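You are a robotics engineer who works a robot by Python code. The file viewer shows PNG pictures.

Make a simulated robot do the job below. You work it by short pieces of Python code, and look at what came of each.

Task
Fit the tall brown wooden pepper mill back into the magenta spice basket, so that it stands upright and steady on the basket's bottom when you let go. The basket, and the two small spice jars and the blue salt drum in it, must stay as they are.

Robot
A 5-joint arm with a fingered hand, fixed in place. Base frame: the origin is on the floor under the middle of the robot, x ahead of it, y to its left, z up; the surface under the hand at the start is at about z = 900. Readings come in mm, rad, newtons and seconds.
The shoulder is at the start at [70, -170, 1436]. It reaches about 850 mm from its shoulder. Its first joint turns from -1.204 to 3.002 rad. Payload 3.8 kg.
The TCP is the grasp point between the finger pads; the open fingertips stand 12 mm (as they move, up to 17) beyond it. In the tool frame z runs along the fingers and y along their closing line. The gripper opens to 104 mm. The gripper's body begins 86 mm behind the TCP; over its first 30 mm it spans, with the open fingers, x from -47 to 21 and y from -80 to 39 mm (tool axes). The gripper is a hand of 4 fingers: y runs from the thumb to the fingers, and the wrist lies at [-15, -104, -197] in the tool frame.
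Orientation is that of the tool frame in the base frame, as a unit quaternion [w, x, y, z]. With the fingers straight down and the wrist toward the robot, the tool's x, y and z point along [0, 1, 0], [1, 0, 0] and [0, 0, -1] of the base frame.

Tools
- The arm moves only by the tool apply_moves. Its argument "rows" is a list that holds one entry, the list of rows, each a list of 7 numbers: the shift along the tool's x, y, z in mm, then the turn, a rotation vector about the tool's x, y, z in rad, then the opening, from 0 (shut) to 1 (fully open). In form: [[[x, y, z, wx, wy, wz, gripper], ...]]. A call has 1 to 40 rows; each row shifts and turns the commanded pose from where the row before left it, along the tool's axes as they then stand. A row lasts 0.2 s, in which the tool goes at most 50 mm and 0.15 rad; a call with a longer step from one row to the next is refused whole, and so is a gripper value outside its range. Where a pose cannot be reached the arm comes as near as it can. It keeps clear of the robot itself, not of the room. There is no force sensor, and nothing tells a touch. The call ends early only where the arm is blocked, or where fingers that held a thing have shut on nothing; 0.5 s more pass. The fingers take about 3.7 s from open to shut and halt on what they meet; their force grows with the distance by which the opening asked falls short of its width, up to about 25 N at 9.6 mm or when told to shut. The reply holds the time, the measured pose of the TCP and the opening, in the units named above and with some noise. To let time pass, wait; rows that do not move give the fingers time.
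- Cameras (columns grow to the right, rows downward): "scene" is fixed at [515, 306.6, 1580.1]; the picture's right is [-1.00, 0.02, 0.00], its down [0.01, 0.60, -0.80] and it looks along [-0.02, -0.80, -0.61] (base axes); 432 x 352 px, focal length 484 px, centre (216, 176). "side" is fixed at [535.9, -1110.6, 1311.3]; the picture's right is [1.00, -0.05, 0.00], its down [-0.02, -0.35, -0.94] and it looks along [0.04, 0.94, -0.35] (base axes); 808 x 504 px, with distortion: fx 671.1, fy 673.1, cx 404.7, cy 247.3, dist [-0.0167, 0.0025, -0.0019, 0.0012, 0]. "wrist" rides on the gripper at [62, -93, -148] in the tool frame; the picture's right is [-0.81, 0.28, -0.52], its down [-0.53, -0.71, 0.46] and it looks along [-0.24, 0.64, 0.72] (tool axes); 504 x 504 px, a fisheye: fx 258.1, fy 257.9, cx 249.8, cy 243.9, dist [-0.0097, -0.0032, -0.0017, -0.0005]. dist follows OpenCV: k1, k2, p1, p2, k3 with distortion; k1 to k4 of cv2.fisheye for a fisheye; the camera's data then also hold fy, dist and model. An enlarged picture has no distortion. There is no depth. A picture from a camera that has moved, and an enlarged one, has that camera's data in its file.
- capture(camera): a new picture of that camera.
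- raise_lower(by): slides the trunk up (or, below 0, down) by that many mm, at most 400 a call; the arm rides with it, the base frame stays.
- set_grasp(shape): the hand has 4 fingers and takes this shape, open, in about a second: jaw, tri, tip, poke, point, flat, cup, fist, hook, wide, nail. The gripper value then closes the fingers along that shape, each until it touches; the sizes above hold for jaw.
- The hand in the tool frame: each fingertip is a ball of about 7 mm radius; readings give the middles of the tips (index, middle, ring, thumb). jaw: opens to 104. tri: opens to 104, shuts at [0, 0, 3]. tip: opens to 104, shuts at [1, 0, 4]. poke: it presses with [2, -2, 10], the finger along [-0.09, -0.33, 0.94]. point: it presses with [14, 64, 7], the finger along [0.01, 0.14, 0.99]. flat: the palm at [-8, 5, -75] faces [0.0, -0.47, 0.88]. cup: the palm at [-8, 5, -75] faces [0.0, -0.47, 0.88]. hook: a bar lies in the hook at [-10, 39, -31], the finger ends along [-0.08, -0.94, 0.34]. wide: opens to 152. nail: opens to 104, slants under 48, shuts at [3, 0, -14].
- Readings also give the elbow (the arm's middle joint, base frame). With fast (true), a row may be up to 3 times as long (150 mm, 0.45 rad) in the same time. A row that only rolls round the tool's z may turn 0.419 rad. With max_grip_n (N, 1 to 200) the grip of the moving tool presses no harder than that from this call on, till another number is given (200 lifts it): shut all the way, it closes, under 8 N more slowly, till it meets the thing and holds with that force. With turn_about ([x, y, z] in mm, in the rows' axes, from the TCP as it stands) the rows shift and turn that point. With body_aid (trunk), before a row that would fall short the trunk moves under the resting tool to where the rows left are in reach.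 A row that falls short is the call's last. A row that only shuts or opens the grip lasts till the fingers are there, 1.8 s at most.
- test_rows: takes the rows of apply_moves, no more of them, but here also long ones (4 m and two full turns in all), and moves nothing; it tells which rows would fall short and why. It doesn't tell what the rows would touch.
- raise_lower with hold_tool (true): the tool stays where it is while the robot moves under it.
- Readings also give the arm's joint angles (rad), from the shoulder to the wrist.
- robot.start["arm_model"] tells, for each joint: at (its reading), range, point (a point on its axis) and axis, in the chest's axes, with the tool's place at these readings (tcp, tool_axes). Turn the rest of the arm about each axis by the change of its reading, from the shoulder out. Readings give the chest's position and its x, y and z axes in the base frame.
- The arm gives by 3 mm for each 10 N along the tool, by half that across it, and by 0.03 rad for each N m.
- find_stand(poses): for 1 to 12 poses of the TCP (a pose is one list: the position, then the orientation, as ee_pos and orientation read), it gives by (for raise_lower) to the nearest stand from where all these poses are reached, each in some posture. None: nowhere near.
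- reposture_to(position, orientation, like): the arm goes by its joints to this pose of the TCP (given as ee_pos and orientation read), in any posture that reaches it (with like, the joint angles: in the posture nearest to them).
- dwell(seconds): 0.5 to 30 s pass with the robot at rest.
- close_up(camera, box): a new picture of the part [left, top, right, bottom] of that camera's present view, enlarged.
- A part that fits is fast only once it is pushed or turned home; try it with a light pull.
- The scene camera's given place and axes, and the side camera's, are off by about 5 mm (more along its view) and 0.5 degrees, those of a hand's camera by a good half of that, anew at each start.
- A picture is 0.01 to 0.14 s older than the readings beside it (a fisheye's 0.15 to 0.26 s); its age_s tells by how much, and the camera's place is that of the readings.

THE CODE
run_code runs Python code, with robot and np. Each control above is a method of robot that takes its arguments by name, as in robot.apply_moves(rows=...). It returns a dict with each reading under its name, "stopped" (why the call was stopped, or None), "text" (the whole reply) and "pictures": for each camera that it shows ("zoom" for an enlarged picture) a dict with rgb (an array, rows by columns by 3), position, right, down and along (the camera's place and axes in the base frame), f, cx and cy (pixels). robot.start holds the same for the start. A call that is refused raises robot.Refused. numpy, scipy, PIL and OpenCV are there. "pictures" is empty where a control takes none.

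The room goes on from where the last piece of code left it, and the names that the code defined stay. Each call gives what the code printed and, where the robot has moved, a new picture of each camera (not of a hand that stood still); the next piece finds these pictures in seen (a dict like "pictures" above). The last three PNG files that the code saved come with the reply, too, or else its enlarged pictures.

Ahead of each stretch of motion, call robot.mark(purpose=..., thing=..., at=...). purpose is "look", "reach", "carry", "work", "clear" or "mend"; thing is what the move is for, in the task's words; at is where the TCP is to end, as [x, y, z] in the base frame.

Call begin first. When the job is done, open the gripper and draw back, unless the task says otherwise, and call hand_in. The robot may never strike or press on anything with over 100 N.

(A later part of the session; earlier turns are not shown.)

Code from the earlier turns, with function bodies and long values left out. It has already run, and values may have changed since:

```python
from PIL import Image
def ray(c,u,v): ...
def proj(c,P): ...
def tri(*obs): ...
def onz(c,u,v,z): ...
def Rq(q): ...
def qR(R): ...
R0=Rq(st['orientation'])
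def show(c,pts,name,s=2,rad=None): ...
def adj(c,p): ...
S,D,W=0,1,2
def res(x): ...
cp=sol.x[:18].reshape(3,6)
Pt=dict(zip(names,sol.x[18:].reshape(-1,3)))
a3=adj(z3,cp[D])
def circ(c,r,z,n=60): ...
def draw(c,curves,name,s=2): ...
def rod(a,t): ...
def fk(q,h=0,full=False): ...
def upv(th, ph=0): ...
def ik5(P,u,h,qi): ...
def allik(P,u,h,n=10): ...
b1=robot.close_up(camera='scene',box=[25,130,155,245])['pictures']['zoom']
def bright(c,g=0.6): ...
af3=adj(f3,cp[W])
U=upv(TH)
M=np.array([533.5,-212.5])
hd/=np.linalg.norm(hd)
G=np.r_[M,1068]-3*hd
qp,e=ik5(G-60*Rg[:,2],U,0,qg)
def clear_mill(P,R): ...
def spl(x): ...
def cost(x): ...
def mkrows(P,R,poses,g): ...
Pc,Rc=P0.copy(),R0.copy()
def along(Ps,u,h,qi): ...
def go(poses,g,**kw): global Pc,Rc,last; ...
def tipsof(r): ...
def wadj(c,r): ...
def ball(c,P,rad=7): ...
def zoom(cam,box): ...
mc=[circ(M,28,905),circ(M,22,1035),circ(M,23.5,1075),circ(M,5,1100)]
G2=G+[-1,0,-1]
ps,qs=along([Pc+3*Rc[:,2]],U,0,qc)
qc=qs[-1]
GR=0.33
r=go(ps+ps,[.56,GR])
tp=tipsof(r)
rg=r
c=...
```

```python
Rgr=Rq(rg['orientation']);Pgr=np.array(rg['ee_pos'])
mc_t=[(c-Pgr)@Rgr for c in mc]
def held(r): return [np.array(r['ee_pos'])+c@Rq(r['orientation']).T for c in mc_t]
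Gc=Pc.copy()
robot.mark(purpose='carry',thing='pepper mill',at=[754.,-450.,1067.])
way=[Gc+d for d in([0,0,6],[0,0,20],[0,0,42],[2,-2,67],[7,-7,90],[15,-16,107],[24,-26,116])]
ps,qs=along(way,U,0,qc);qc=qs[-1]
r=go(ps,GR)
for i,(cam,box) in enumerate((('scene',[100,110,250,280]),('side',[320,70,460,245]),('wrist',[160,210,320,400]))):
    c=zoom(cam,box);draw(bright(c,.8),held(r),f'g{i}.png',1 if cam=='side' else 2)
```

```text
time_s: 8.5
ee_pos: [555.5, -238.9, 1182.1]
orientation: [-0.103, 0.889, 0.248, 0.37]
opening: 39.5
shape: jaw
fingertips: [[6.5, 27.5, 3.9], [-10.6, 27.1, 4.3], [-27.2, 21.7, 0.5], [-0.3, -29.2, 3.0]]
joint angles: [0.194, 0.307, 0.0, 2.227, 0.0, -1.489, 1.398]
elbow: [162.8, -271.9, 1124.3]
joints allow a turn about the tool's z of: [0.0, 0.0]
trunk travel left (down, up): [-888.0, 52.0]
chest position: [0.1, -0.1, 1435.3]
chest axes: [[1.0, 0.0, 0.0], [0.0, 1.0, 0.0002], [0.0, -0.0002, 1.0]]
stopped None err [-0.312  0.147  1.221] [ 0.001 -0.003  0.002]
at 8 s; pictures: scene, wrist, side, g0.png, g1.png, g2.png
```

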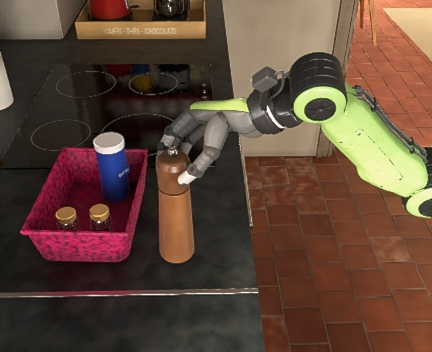

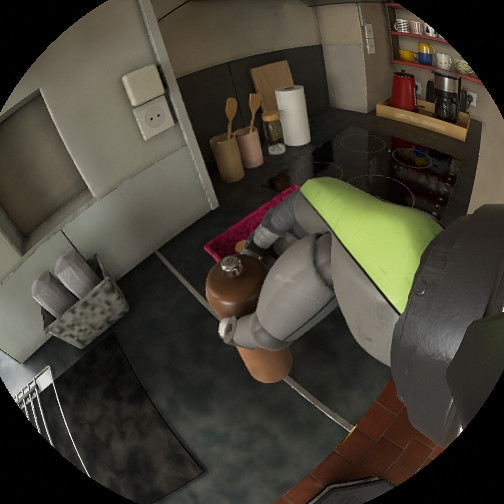

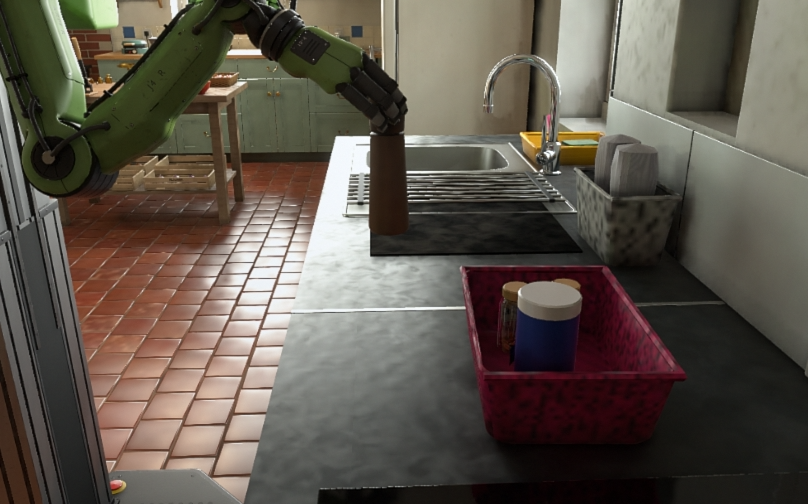

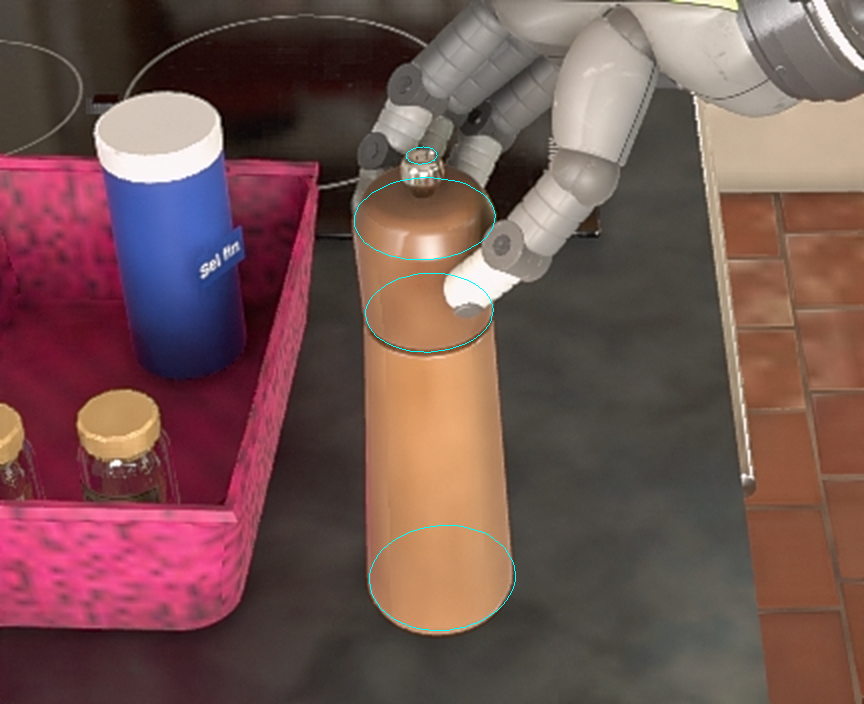

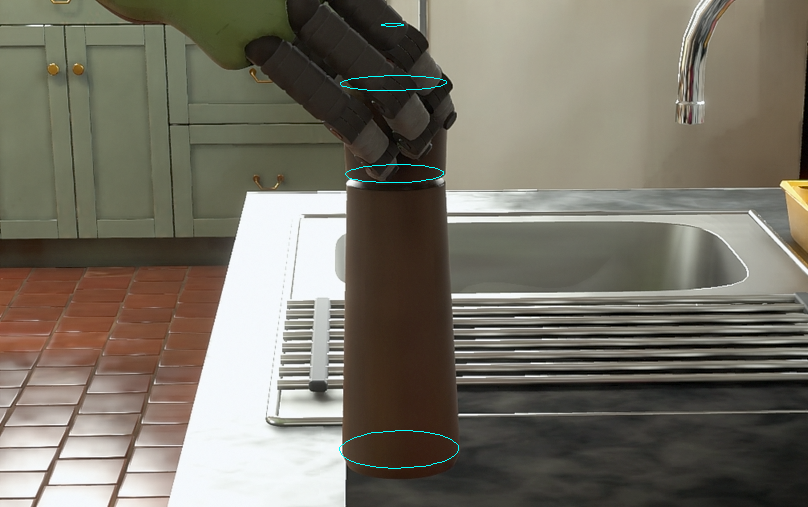

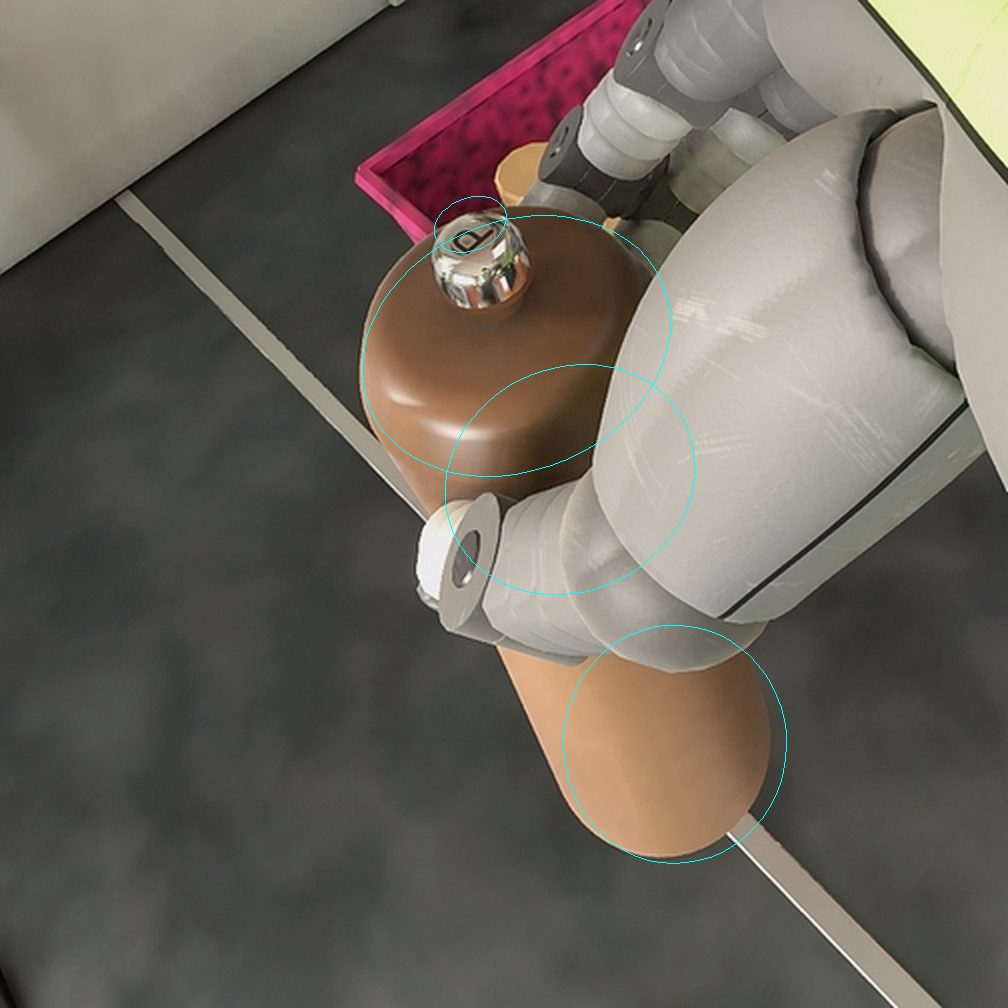

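```python
Tt=np.array([754.,-449.])
B=np.array([Pc,Pc+[45,-45,20],[Tt[0]-8,Tt[1]+12,1207],[Tt[0],Tt[1],1172]])
def bez(B,t): return (1-t)**3*B[0]+3*t*(1-t)**2*B[1]+3*t*t*(1-t)*B[2]+t**3*B[3]
way=[bez(B,t) for t in np.linspace(0,1,14)[1:]];print(np.array(way).round())
ps,qs=along(way,U,0,qc)
t=robot.test_rows(rows=[mkrows(Pc,Rc,ps,GR)])['text'];print(t)
assert t.startswith('every row')
qc=qs[-1];r=go(ps,GR)
for i,(cam,box) in enumerate((('scene',[0,70,170,245]),('side',[470,100,680,330]),('wrist',[160,210,320,400]))):
    c=zoom(cam,box);draw(bright(c,.8),held(r),f'g{i}.png',1 if cam=='side' else 2)
```

```text
[[ 568. -251. 1185.]
 [ 583. -267. 1189.]
 [ 600. -284. 1192.]
 [ 619. -304. 1195.]
 [ 639. -325. 1196.]
 [ 659. -346. 1197.]
 [ 679. -367. 1197.]
 [ 697. -387. 1196.]
 [ 715. -405. 1193.]
 [ 729. -421. 1190.]
 [ 741. -434. 1185.]
 [ 750. -444. 1179.]
 [ 754. -449. 1172.]]
every row is in reach
fingertips at the last pose, as now bent (base frame): [[767.0, -473.0, 1174.0], [756.0, -476.0, 1162.0], [741.0, -475.0, 1154.0], [747.0, -420.0, 1171.0]]
time_s: 11.8
ee_pos: [752.4, -449.4, 1172.8]
orientation: [-0.051, 0.915, 0.125, 0.379]
opening: 38.6
shape: jaw
fingertips: [[6.5, 27.5, 3.9], [-10.6, 27.1, 4.3], [-27.2, 21.7, 0.5], [1.2, -28.7, 3.4]]
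joint angles: [0.799, 0.445, 0.0, 1.042, 0.0, -0.955, 1.4]
elbow: [312.5, -319.2, 1244.1]
joints allow a turn about the tool's z of: [0.0, 0.0]
trunk travel left (down, up): [-888.0, 52.0]
chest position: [0.5, -0.4, 1435.3]
chest axes: [[1.0, 0.0, -0.0003], [0.0, 1.0, 0.0004], [0.0003, -0.0004, 1.0]]
stopped None err [-1.6 -0.4  0.8] [-0.001 -0.    -0.002]
at 12 s; pictures: scene, wrist, side, g0.png, g1.png, g2.png
```

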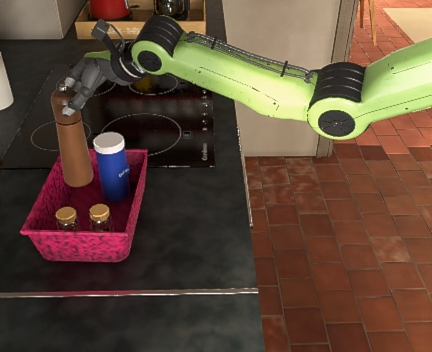

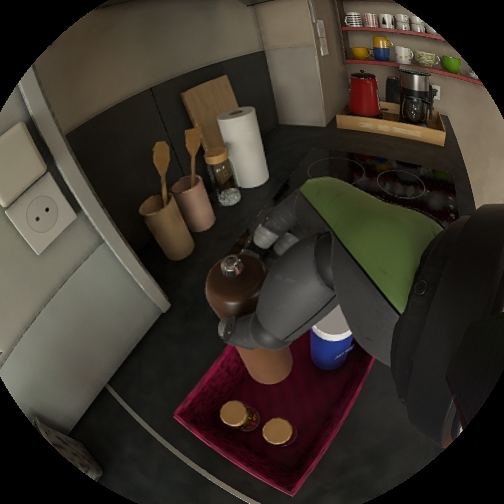

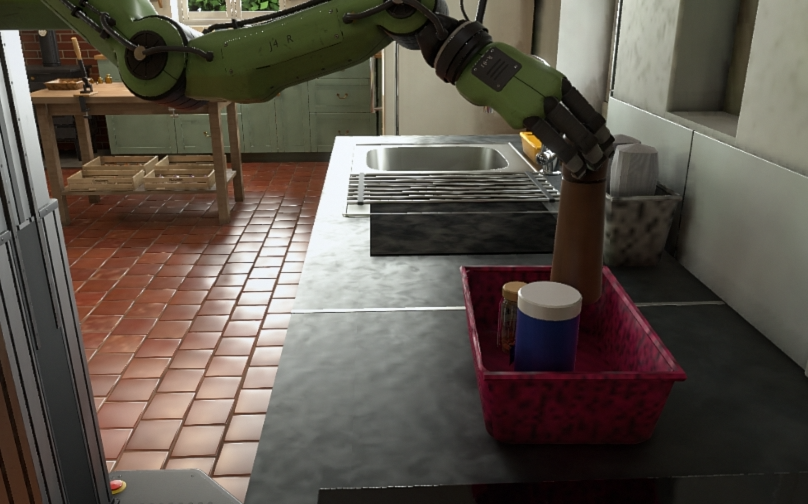

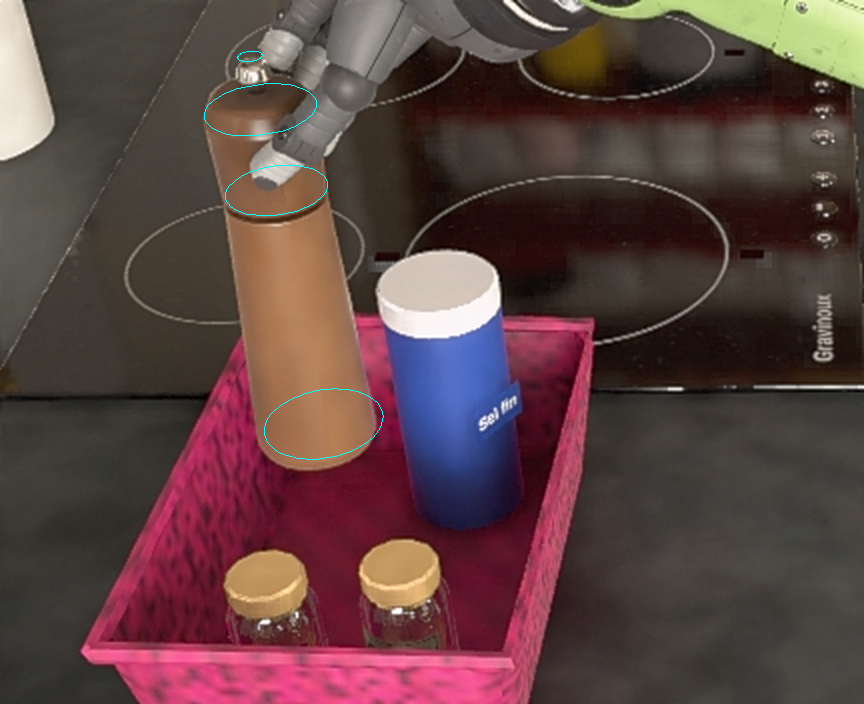

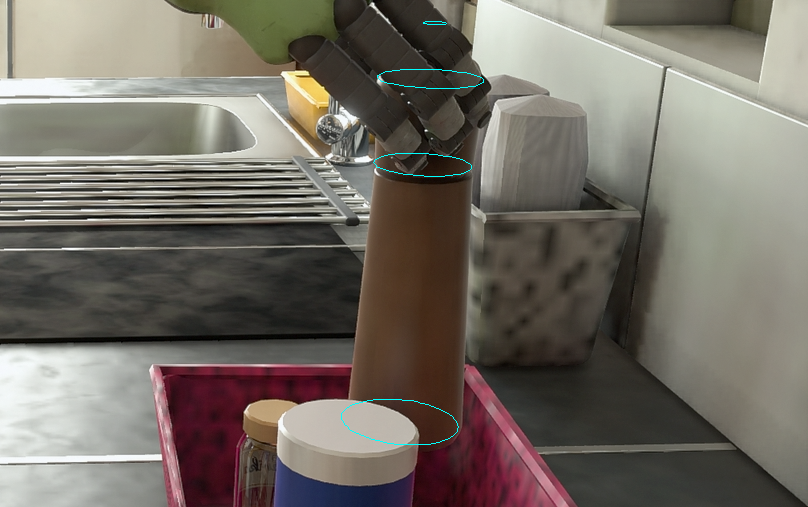

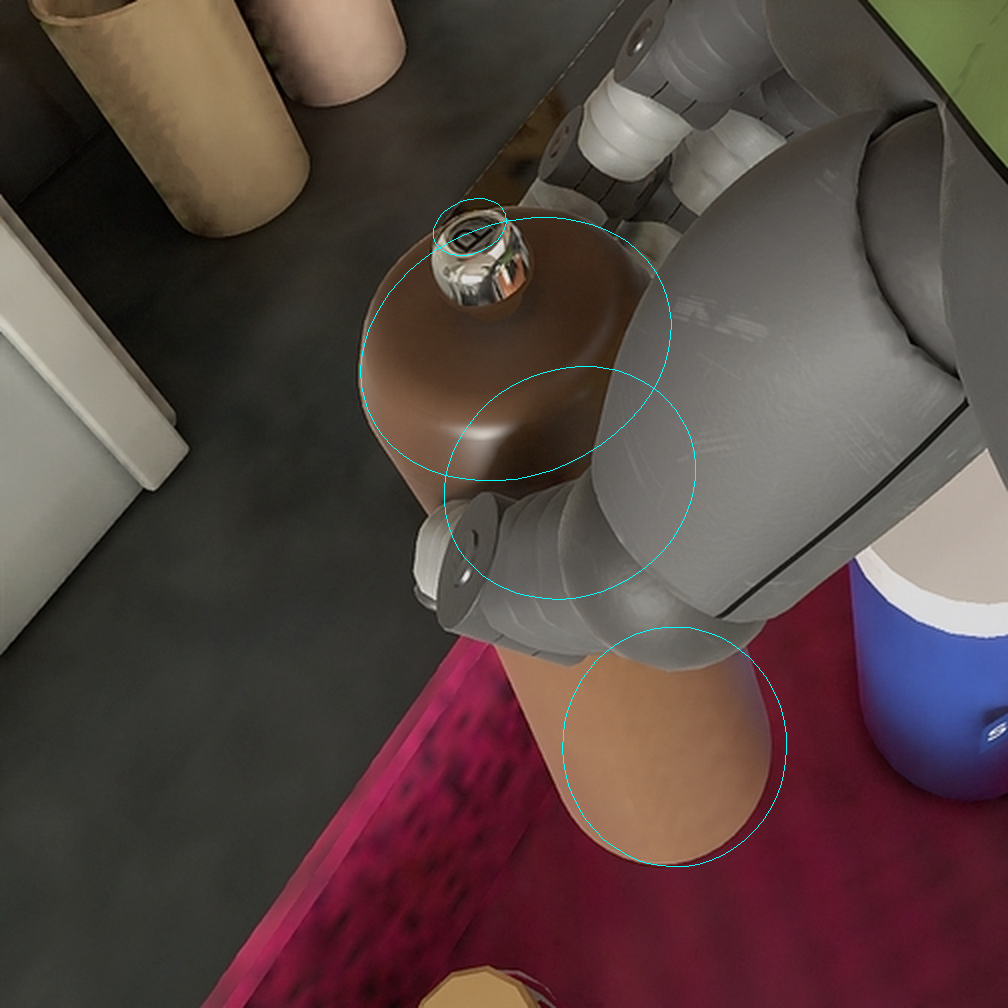

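```python
wh=c
a=np.array([-.02,-.012,1]);U2=Rq(r['orientation']).T@(a/np.linalg.norm(a))
Tt=np.array([758.,-448.])
way=[[755,-448.7,1162],[757,-448.3,1143]]+[[*Tt,z] for z in(1121,1101,1086,1077,1072,1069,1066.5)]
ps,qs=along(way,U2,0,qc);print(qs[-1])
t=robot.test_rows(rows=[mkrows(Pc,Rc,ps,GR)])['text'];print(t)
assert t.startswith('every row')
robot.mark(purpose='carry',thing='pepper mill',at=[758.,-448.,1066.5])
qc=qs[-1];r=go(ps,GR)
for i,(cam,box) in enumerate((('scene',[10,105,160,265]),('side',[480,210,660,385]),('wrist',[160,210,320,400]))):
    c=zoom(cam,box);draw(bright(c,.8),held(r),f'g{i}.png',1 if cam=='side' else 2)
```

```text
[ 0.824  0.4    0.639 -0.569  1.331]
every row is in reach
fingertips at the last pose, as now bent (base frame): [[773.0, -470.0, 1069.0], [761.0, -475.0, 1057.0], [746.0, -475.0, 1049.0], [750.0, -419.0, 1066.0]]
time_s: 13.8
ee_pos: [757.4, -448.3, 1070.5]
orientation: [-0.059, 0.914, 0.155, 0.37]
opening: 38.7
shape: jaw
fingertips: [[6.5, 27.5, 3.9], [-10.6, 27.1, 4.3], [-27.2, 21.7, 0.5], [1.2, -28.7, 3.4]]
joint angles: [0.817, 0.401, 0.0, 0.658, 0.0, -0.579, 1.342]
elbow: [318.8, -304.4, 1242.7]
joints allow a turn about the tool's z of: [0.0, 0.0]
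trunk travel left (down, up): [-888.0, 52.0]
chest position: [-1.2, 0.9, 1436.6]
chest axes: [[1.0, 0.0001, 0.0004], [-0.0001, 1.0, -0.0002], [-0.0004, 0.0002, 1.0]]
stopped None err [-0.6 -0.3  4. ] [ 0.003 -0.005 -0.005]
at 14 s; pictures: scene, wrist, side, g0.png, g1.png, g2.png
```

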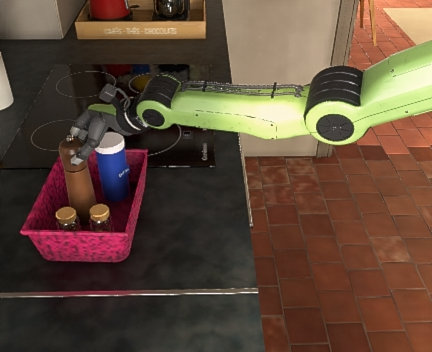

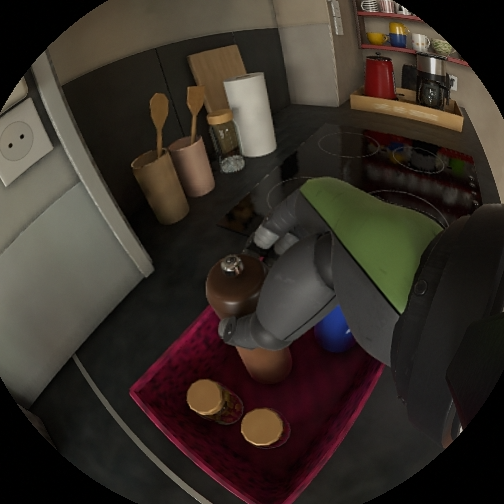

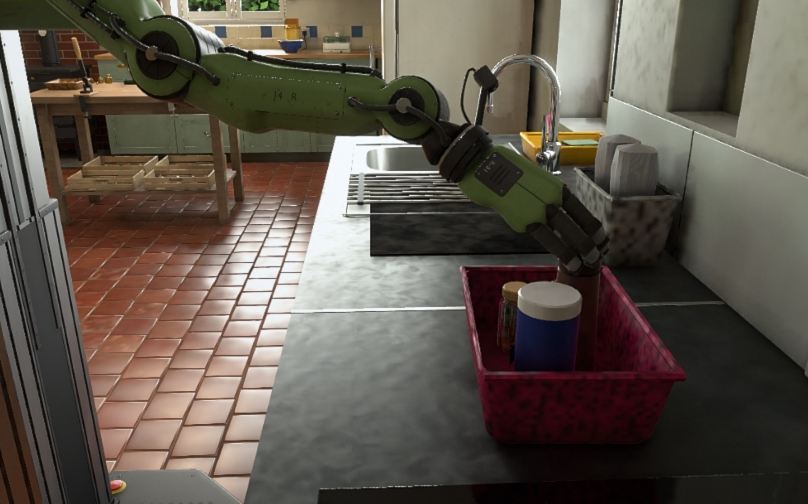

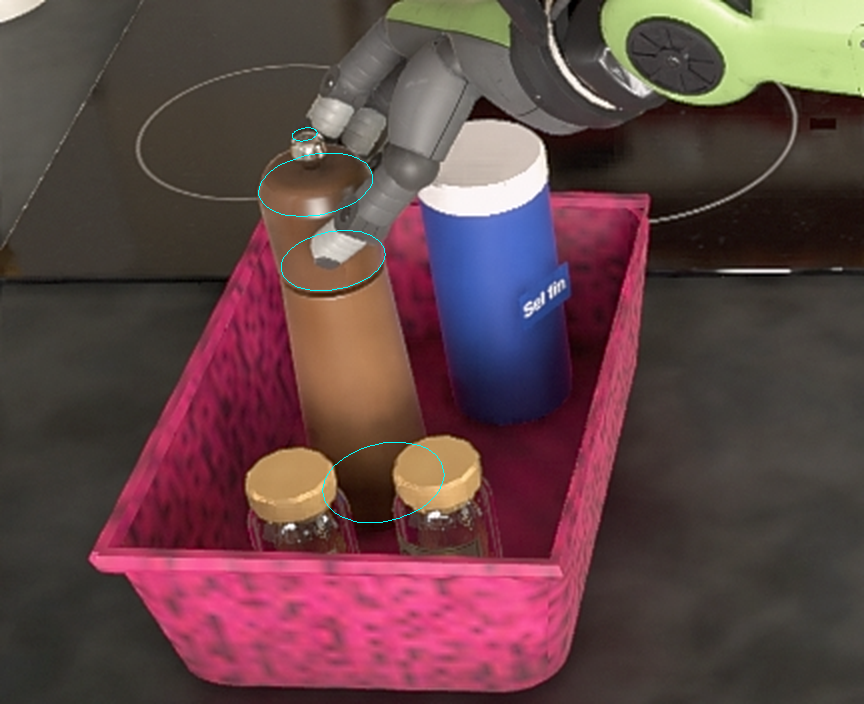

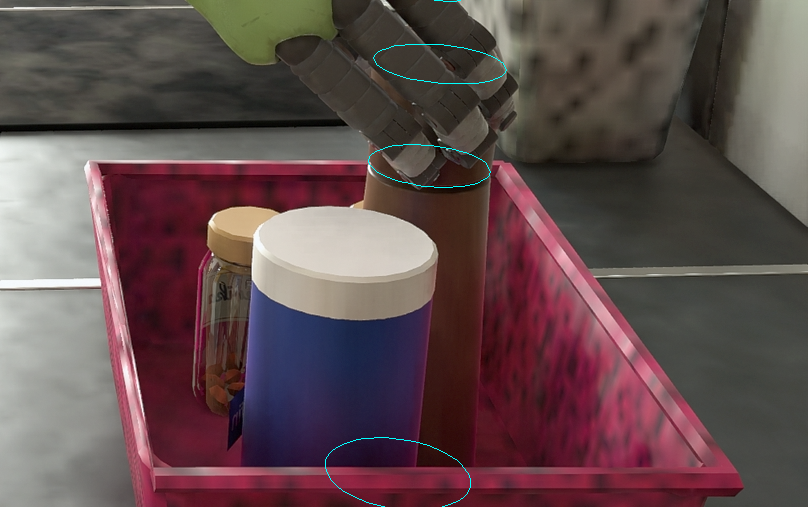

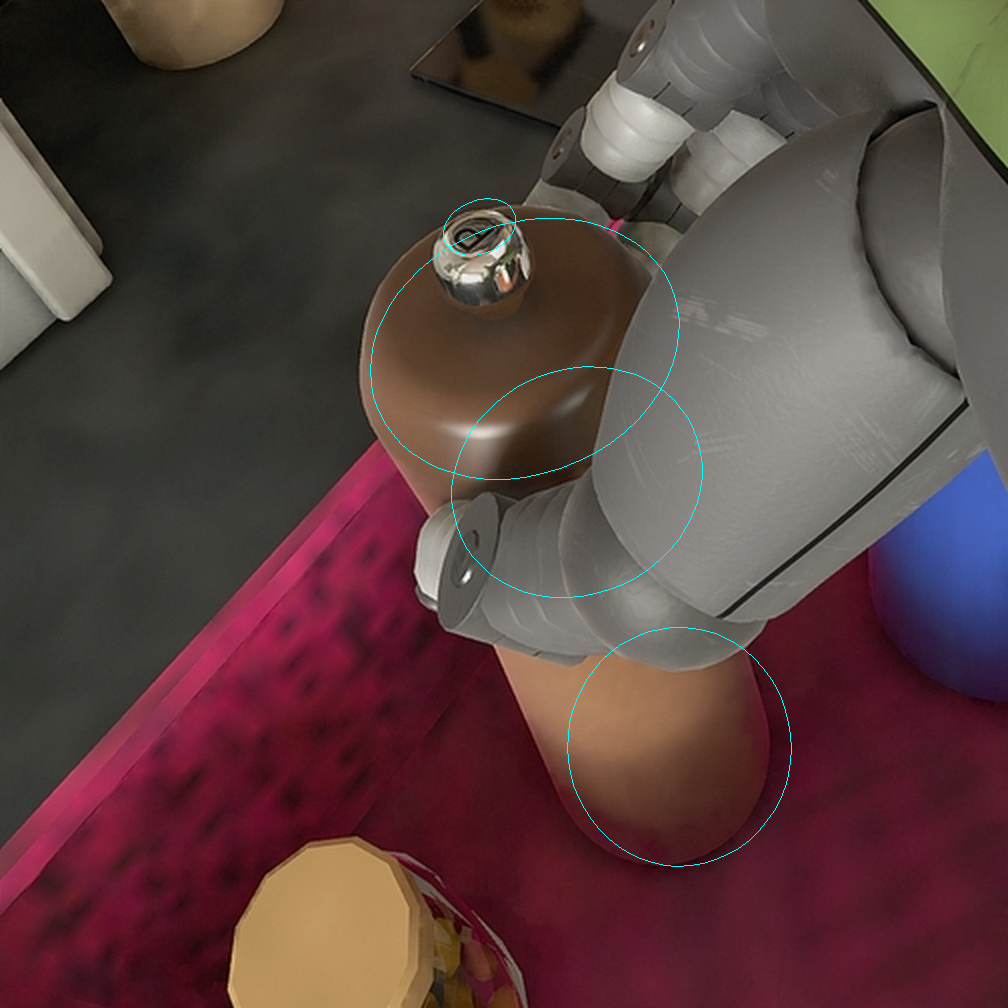

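```python
wp=c
for z in(902,905,908): print(z,'now',onz(wp,365/2,812/2,z),onz(wp,465/2,690/2,z),'above',onz(wh,545/2,815/2,z),onz(wh,455/2,945/2,z),'start',onz(af3,345/2,148/2,z),onz(af3,575/2,300/2,z),'side',onz(a3,452,245,z),onz(a3,486,307,z))
print('drum foot',[ (z,round(np.linalg.norm(onz(adj(b1,cp[S]),585/2,442/2,z)[:2]-Pt['salt'][:2]),1)) for z in(902,904,906,908)])
print(np.array([robot.capture(camera='wrist').get('ee_pos') for i in range(4)]))
c=zoom('wrist',[215,325,320,420]);Image.fromarray(bright(c,.55)['rgb']).resize((1008,1008),Image.LANCZOS).save('h0.png')
c=zoom('scene',[45,185,120,240]);Image.fromarray(bright(c,.6)['rgb']).resize((864,704),Image.LANCZOS).save('h1.png')
```

```text
902 now [ 819.782 -394.377  902.   ] [ 816.188 -432.409  902.   ] above [ 812.533 -434.382  902.   ] [ 818.395 -389.237  902.   ] start [ 820.465 -403.949  902.   ] [ 818.543 -545.094  902.   ] side [ 821.296 -359.839  902.   ] [ 817.56  -429.439  902.   ]
905 now [ 818.384 -394.243  905.   ] [ 814.824 -431.913  905.   ] above [ 811.505 -433.983  905.   ] [ 817.324 -389.163  905.   ] start [ 817.968 -403.578  905.   ] [ 816.061 -543.658  905.   ] side [ 819.243 -365.327  905.   ] [ 815.535 -434.418  905.   ]
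908 now [ 816.986 -394.109  908.   ] [ 813.46  -431.416  908.   ] above [ 810.476 -433.584  908.   ] [ 816.253 -389.09   908.   ] start [ 815.472 -403.207  908.   ] [ 813.579 -542.223  908.   ] side [ 817.191 -370.815  908.   ] [ 813.509 -439.397  908.   ]
drum foot [(902, np.float64(26.1)), (904, np.float64(28.5)), (906, np.float64(30.9)), (908, np.float64(33.3))]
[None None None None]
at 14 s; pictures: h0.png, h1.png
```

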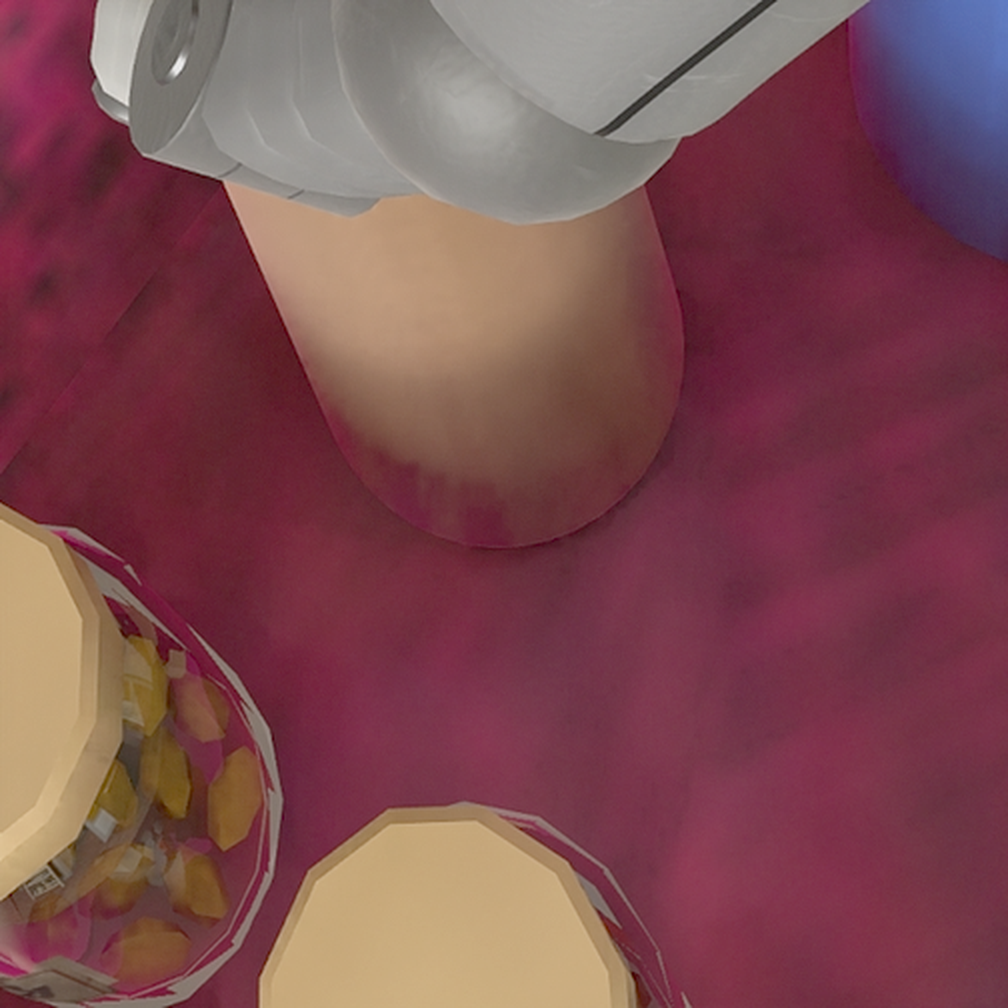

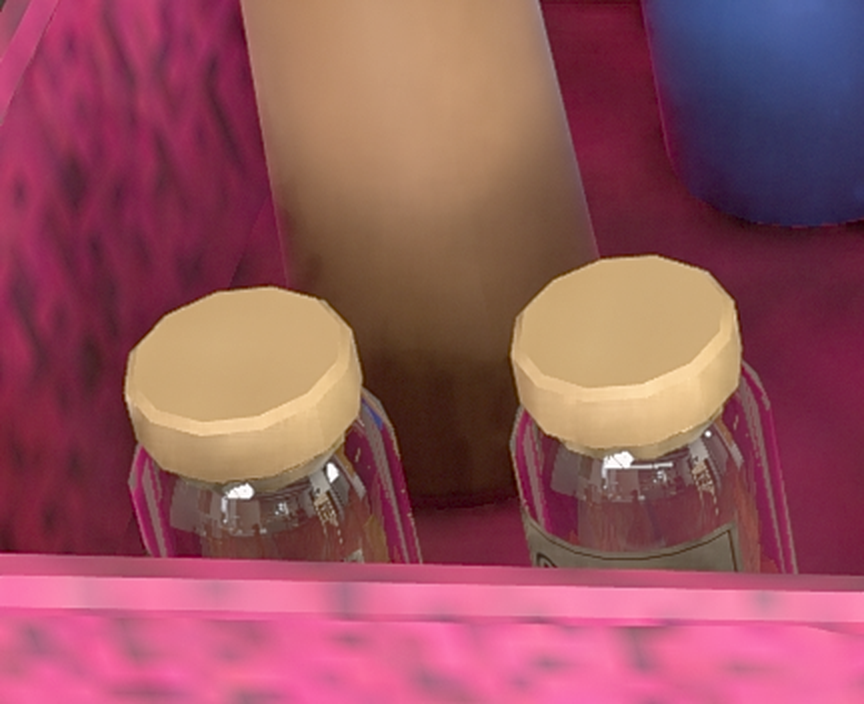

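```python
hb=Rc[:,2].copy();hb[2]=0;hb/=np.linalg.norm(hb)
way=[Pc-hb*b+[0,0,u] for b,u in((4,6),(13,19),(27,38),(45,60),(66,81),(88,99),(107,111),(118,117))]
ps,qs=along(way,U2,0,qc)
ps=[(Pc,Rc)]+ps;gs=[.64,.68,.73,.78,.83,.88,.93,.97,1.]
t=robot.test_rows(rows=[mkrows(Pc,Rc,ps,gs)])['text'];print(t)
assert t.startswith('every row')
robot.mark(purpose='clear',thing='pepper mill',at=[float(v) for v in way[-1]])
qc=qs[-1];r=go(ps,gs)
e1=zoom('scene',[10,120,170,280]);e3=zoom('side',[445,215,705,460]);e5=zoom('wrist',[130,280,350,490])
for n,c in(('e1',e1),('e3',e3),('e5',e5)): Image.fromarray(bright(c,.85)['rgb']).save(n+'.png')
```

```text
every row is in reach
fingertips at the last pose, as now bent (base frame): [[655.0, -512.0, 1186.0], [642.0, -513.0, 1174.0], [628.0, -509.0, 1166.0], [646.0, -457.0, 1183.0]]
time_s: 16.9
ee_pos: [645.6, -486.8, 1184.8]
orientation: [-0.01, 0.927, 0.033, 0.373]
opening: 101.9
shape: jaw
fingertips: [[6.1, 57.8, 2.7], [-10.9, 57.5, 3.5], [-27.6, 58.9, 1.3], [0.1, -59.9, 0.7]]
joint angles: [0.501, 0.623, 0.0, 1.538, 0.0, -1.292, 1.679]
elbow: [229.1, -369.0, 1208.8]
joints allow a turn about the tool's z of: [0.349, -0.175]
trunk travel left (down, up): [-888.0, 52.0]
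chest position: [-0.2, 0.2, 1435.3]
chest axes: [[1.0, 0.0, 0.0], [0.0, 1.0, 0.0002], [0.0, -0.0002, 1.0]]
stopped None err [-0.777 -0.532  1.3  ] [ 0.002 -0.002 -0.002]
at 17 s; pictures: scene, wrist, side, e1.png, e3.png, e5.png
```

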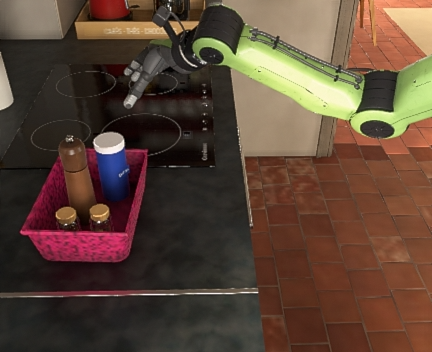

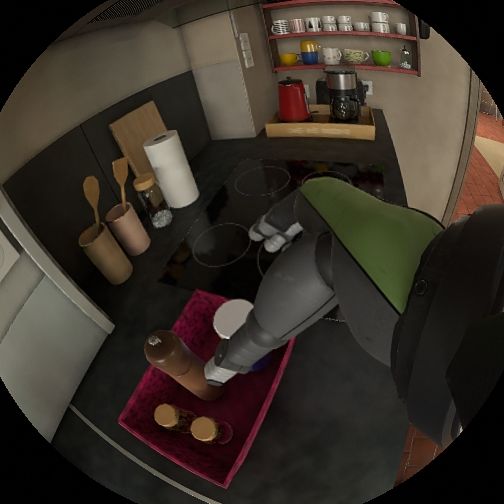

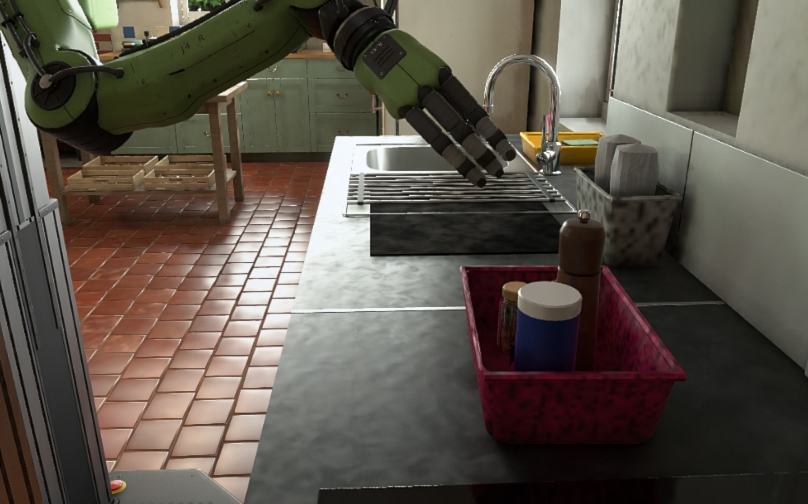

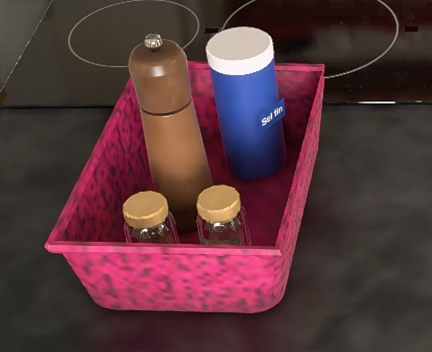

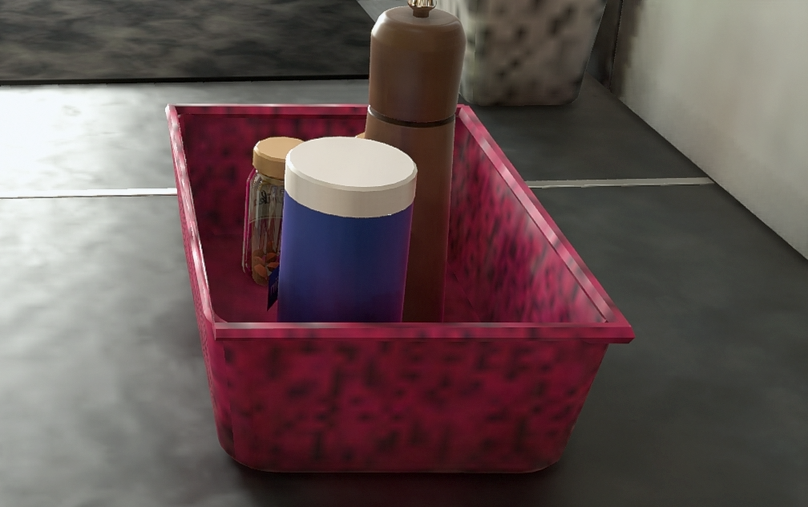

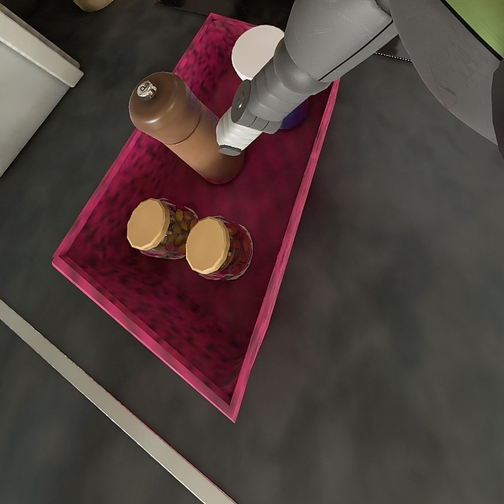

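```python
K,e=tri((e1,152,37),(e5,145,89),(adj(seen['side'],cp[D]),584,211));print(K,e)
dz=K[2]-1100
fc=[circ(K,28,905+dz),circ(K,22,1035+dz),circ(K,23.5,1075+dz),circ(Pt['salt'],30,1045),circ(Pt['j1'],17,988),circ(Pt['j2'],17,988),np.array([Pt[k] for k in('c1','c2','c4','c3','c1')])]
draw(bright(zoom('scene',[10,120,170,280]),.8),fc,'k0.png');draw(bright(zoom('side',[445,200,705,450]),.8),fc,'k1.png',1);draw(bright(e5,.7),fc,'k2.png')
```

```text
[ 759.115 -446.596 1103.411] [1.4, 1.8, 0.6]
at 17 s; pictures: k0.png, k1.png, k2.png
```

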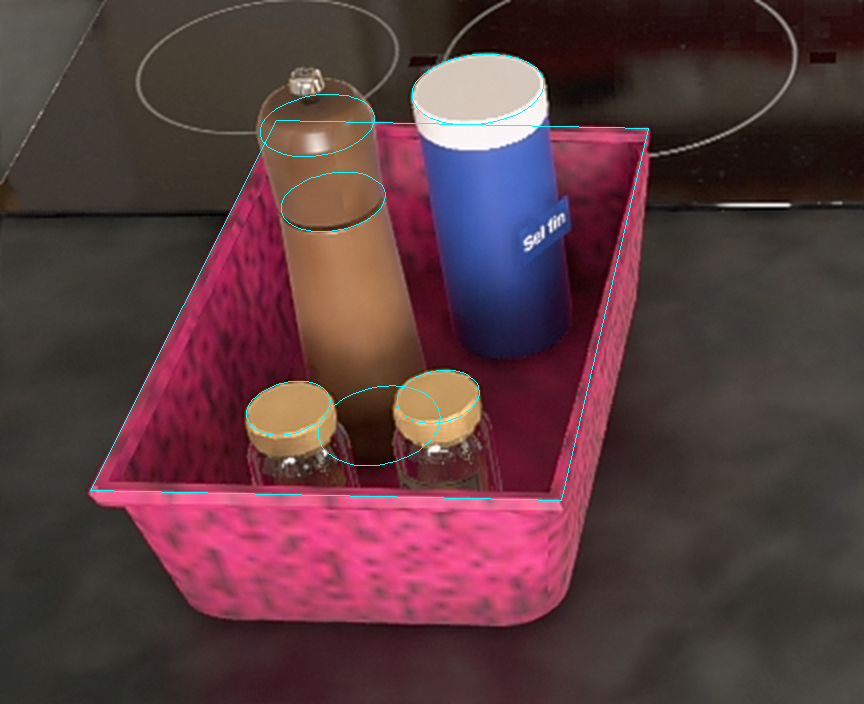

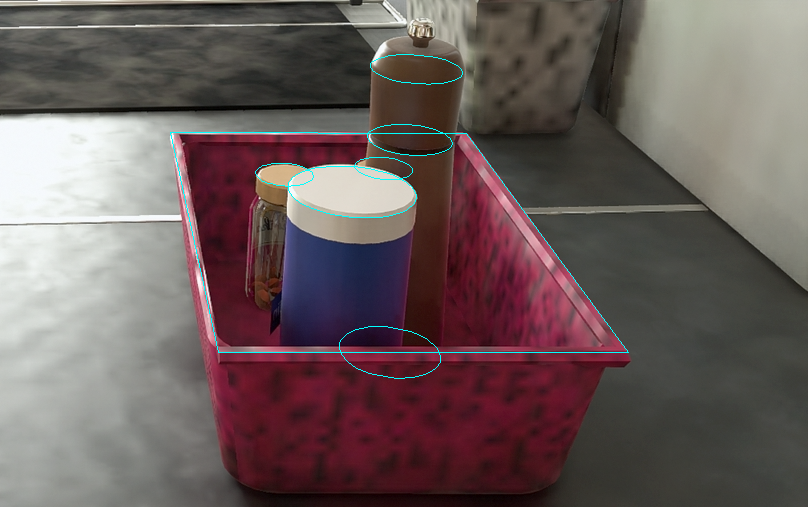

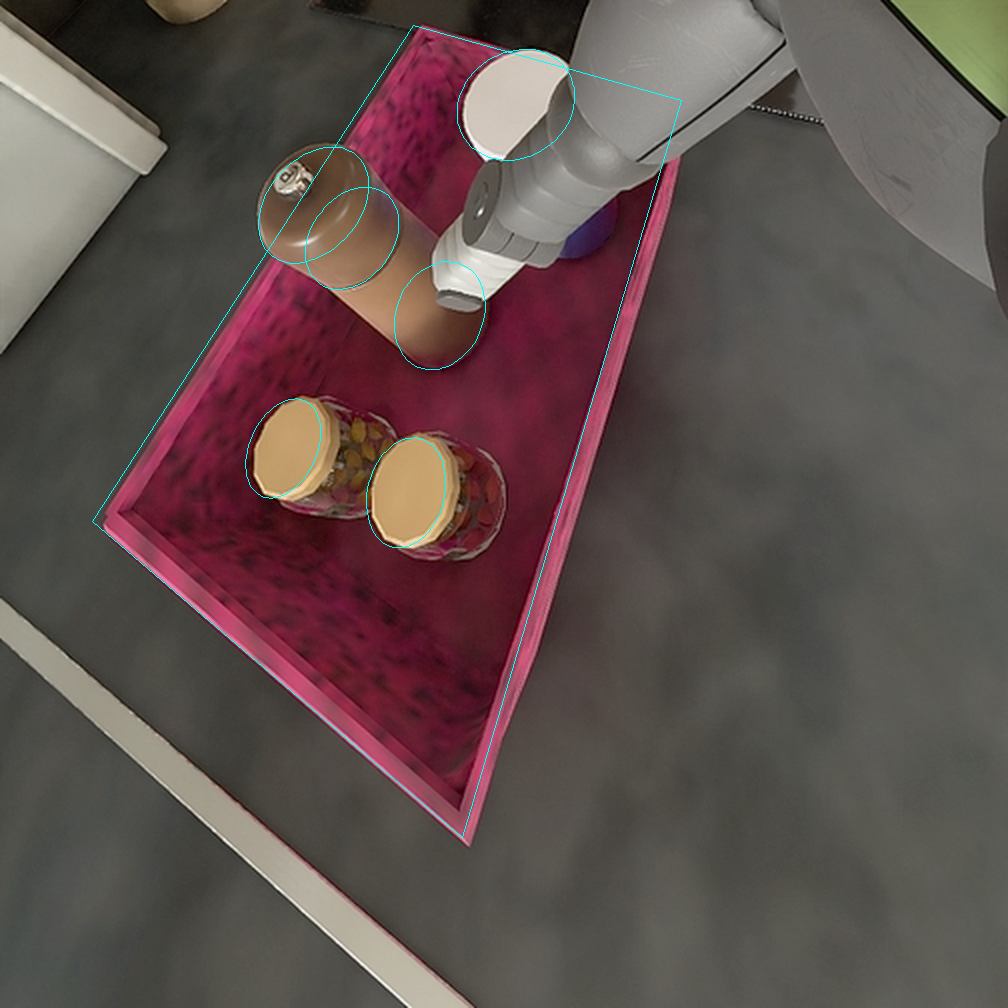

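Request:
hand_in()

```text
Handed in.
```

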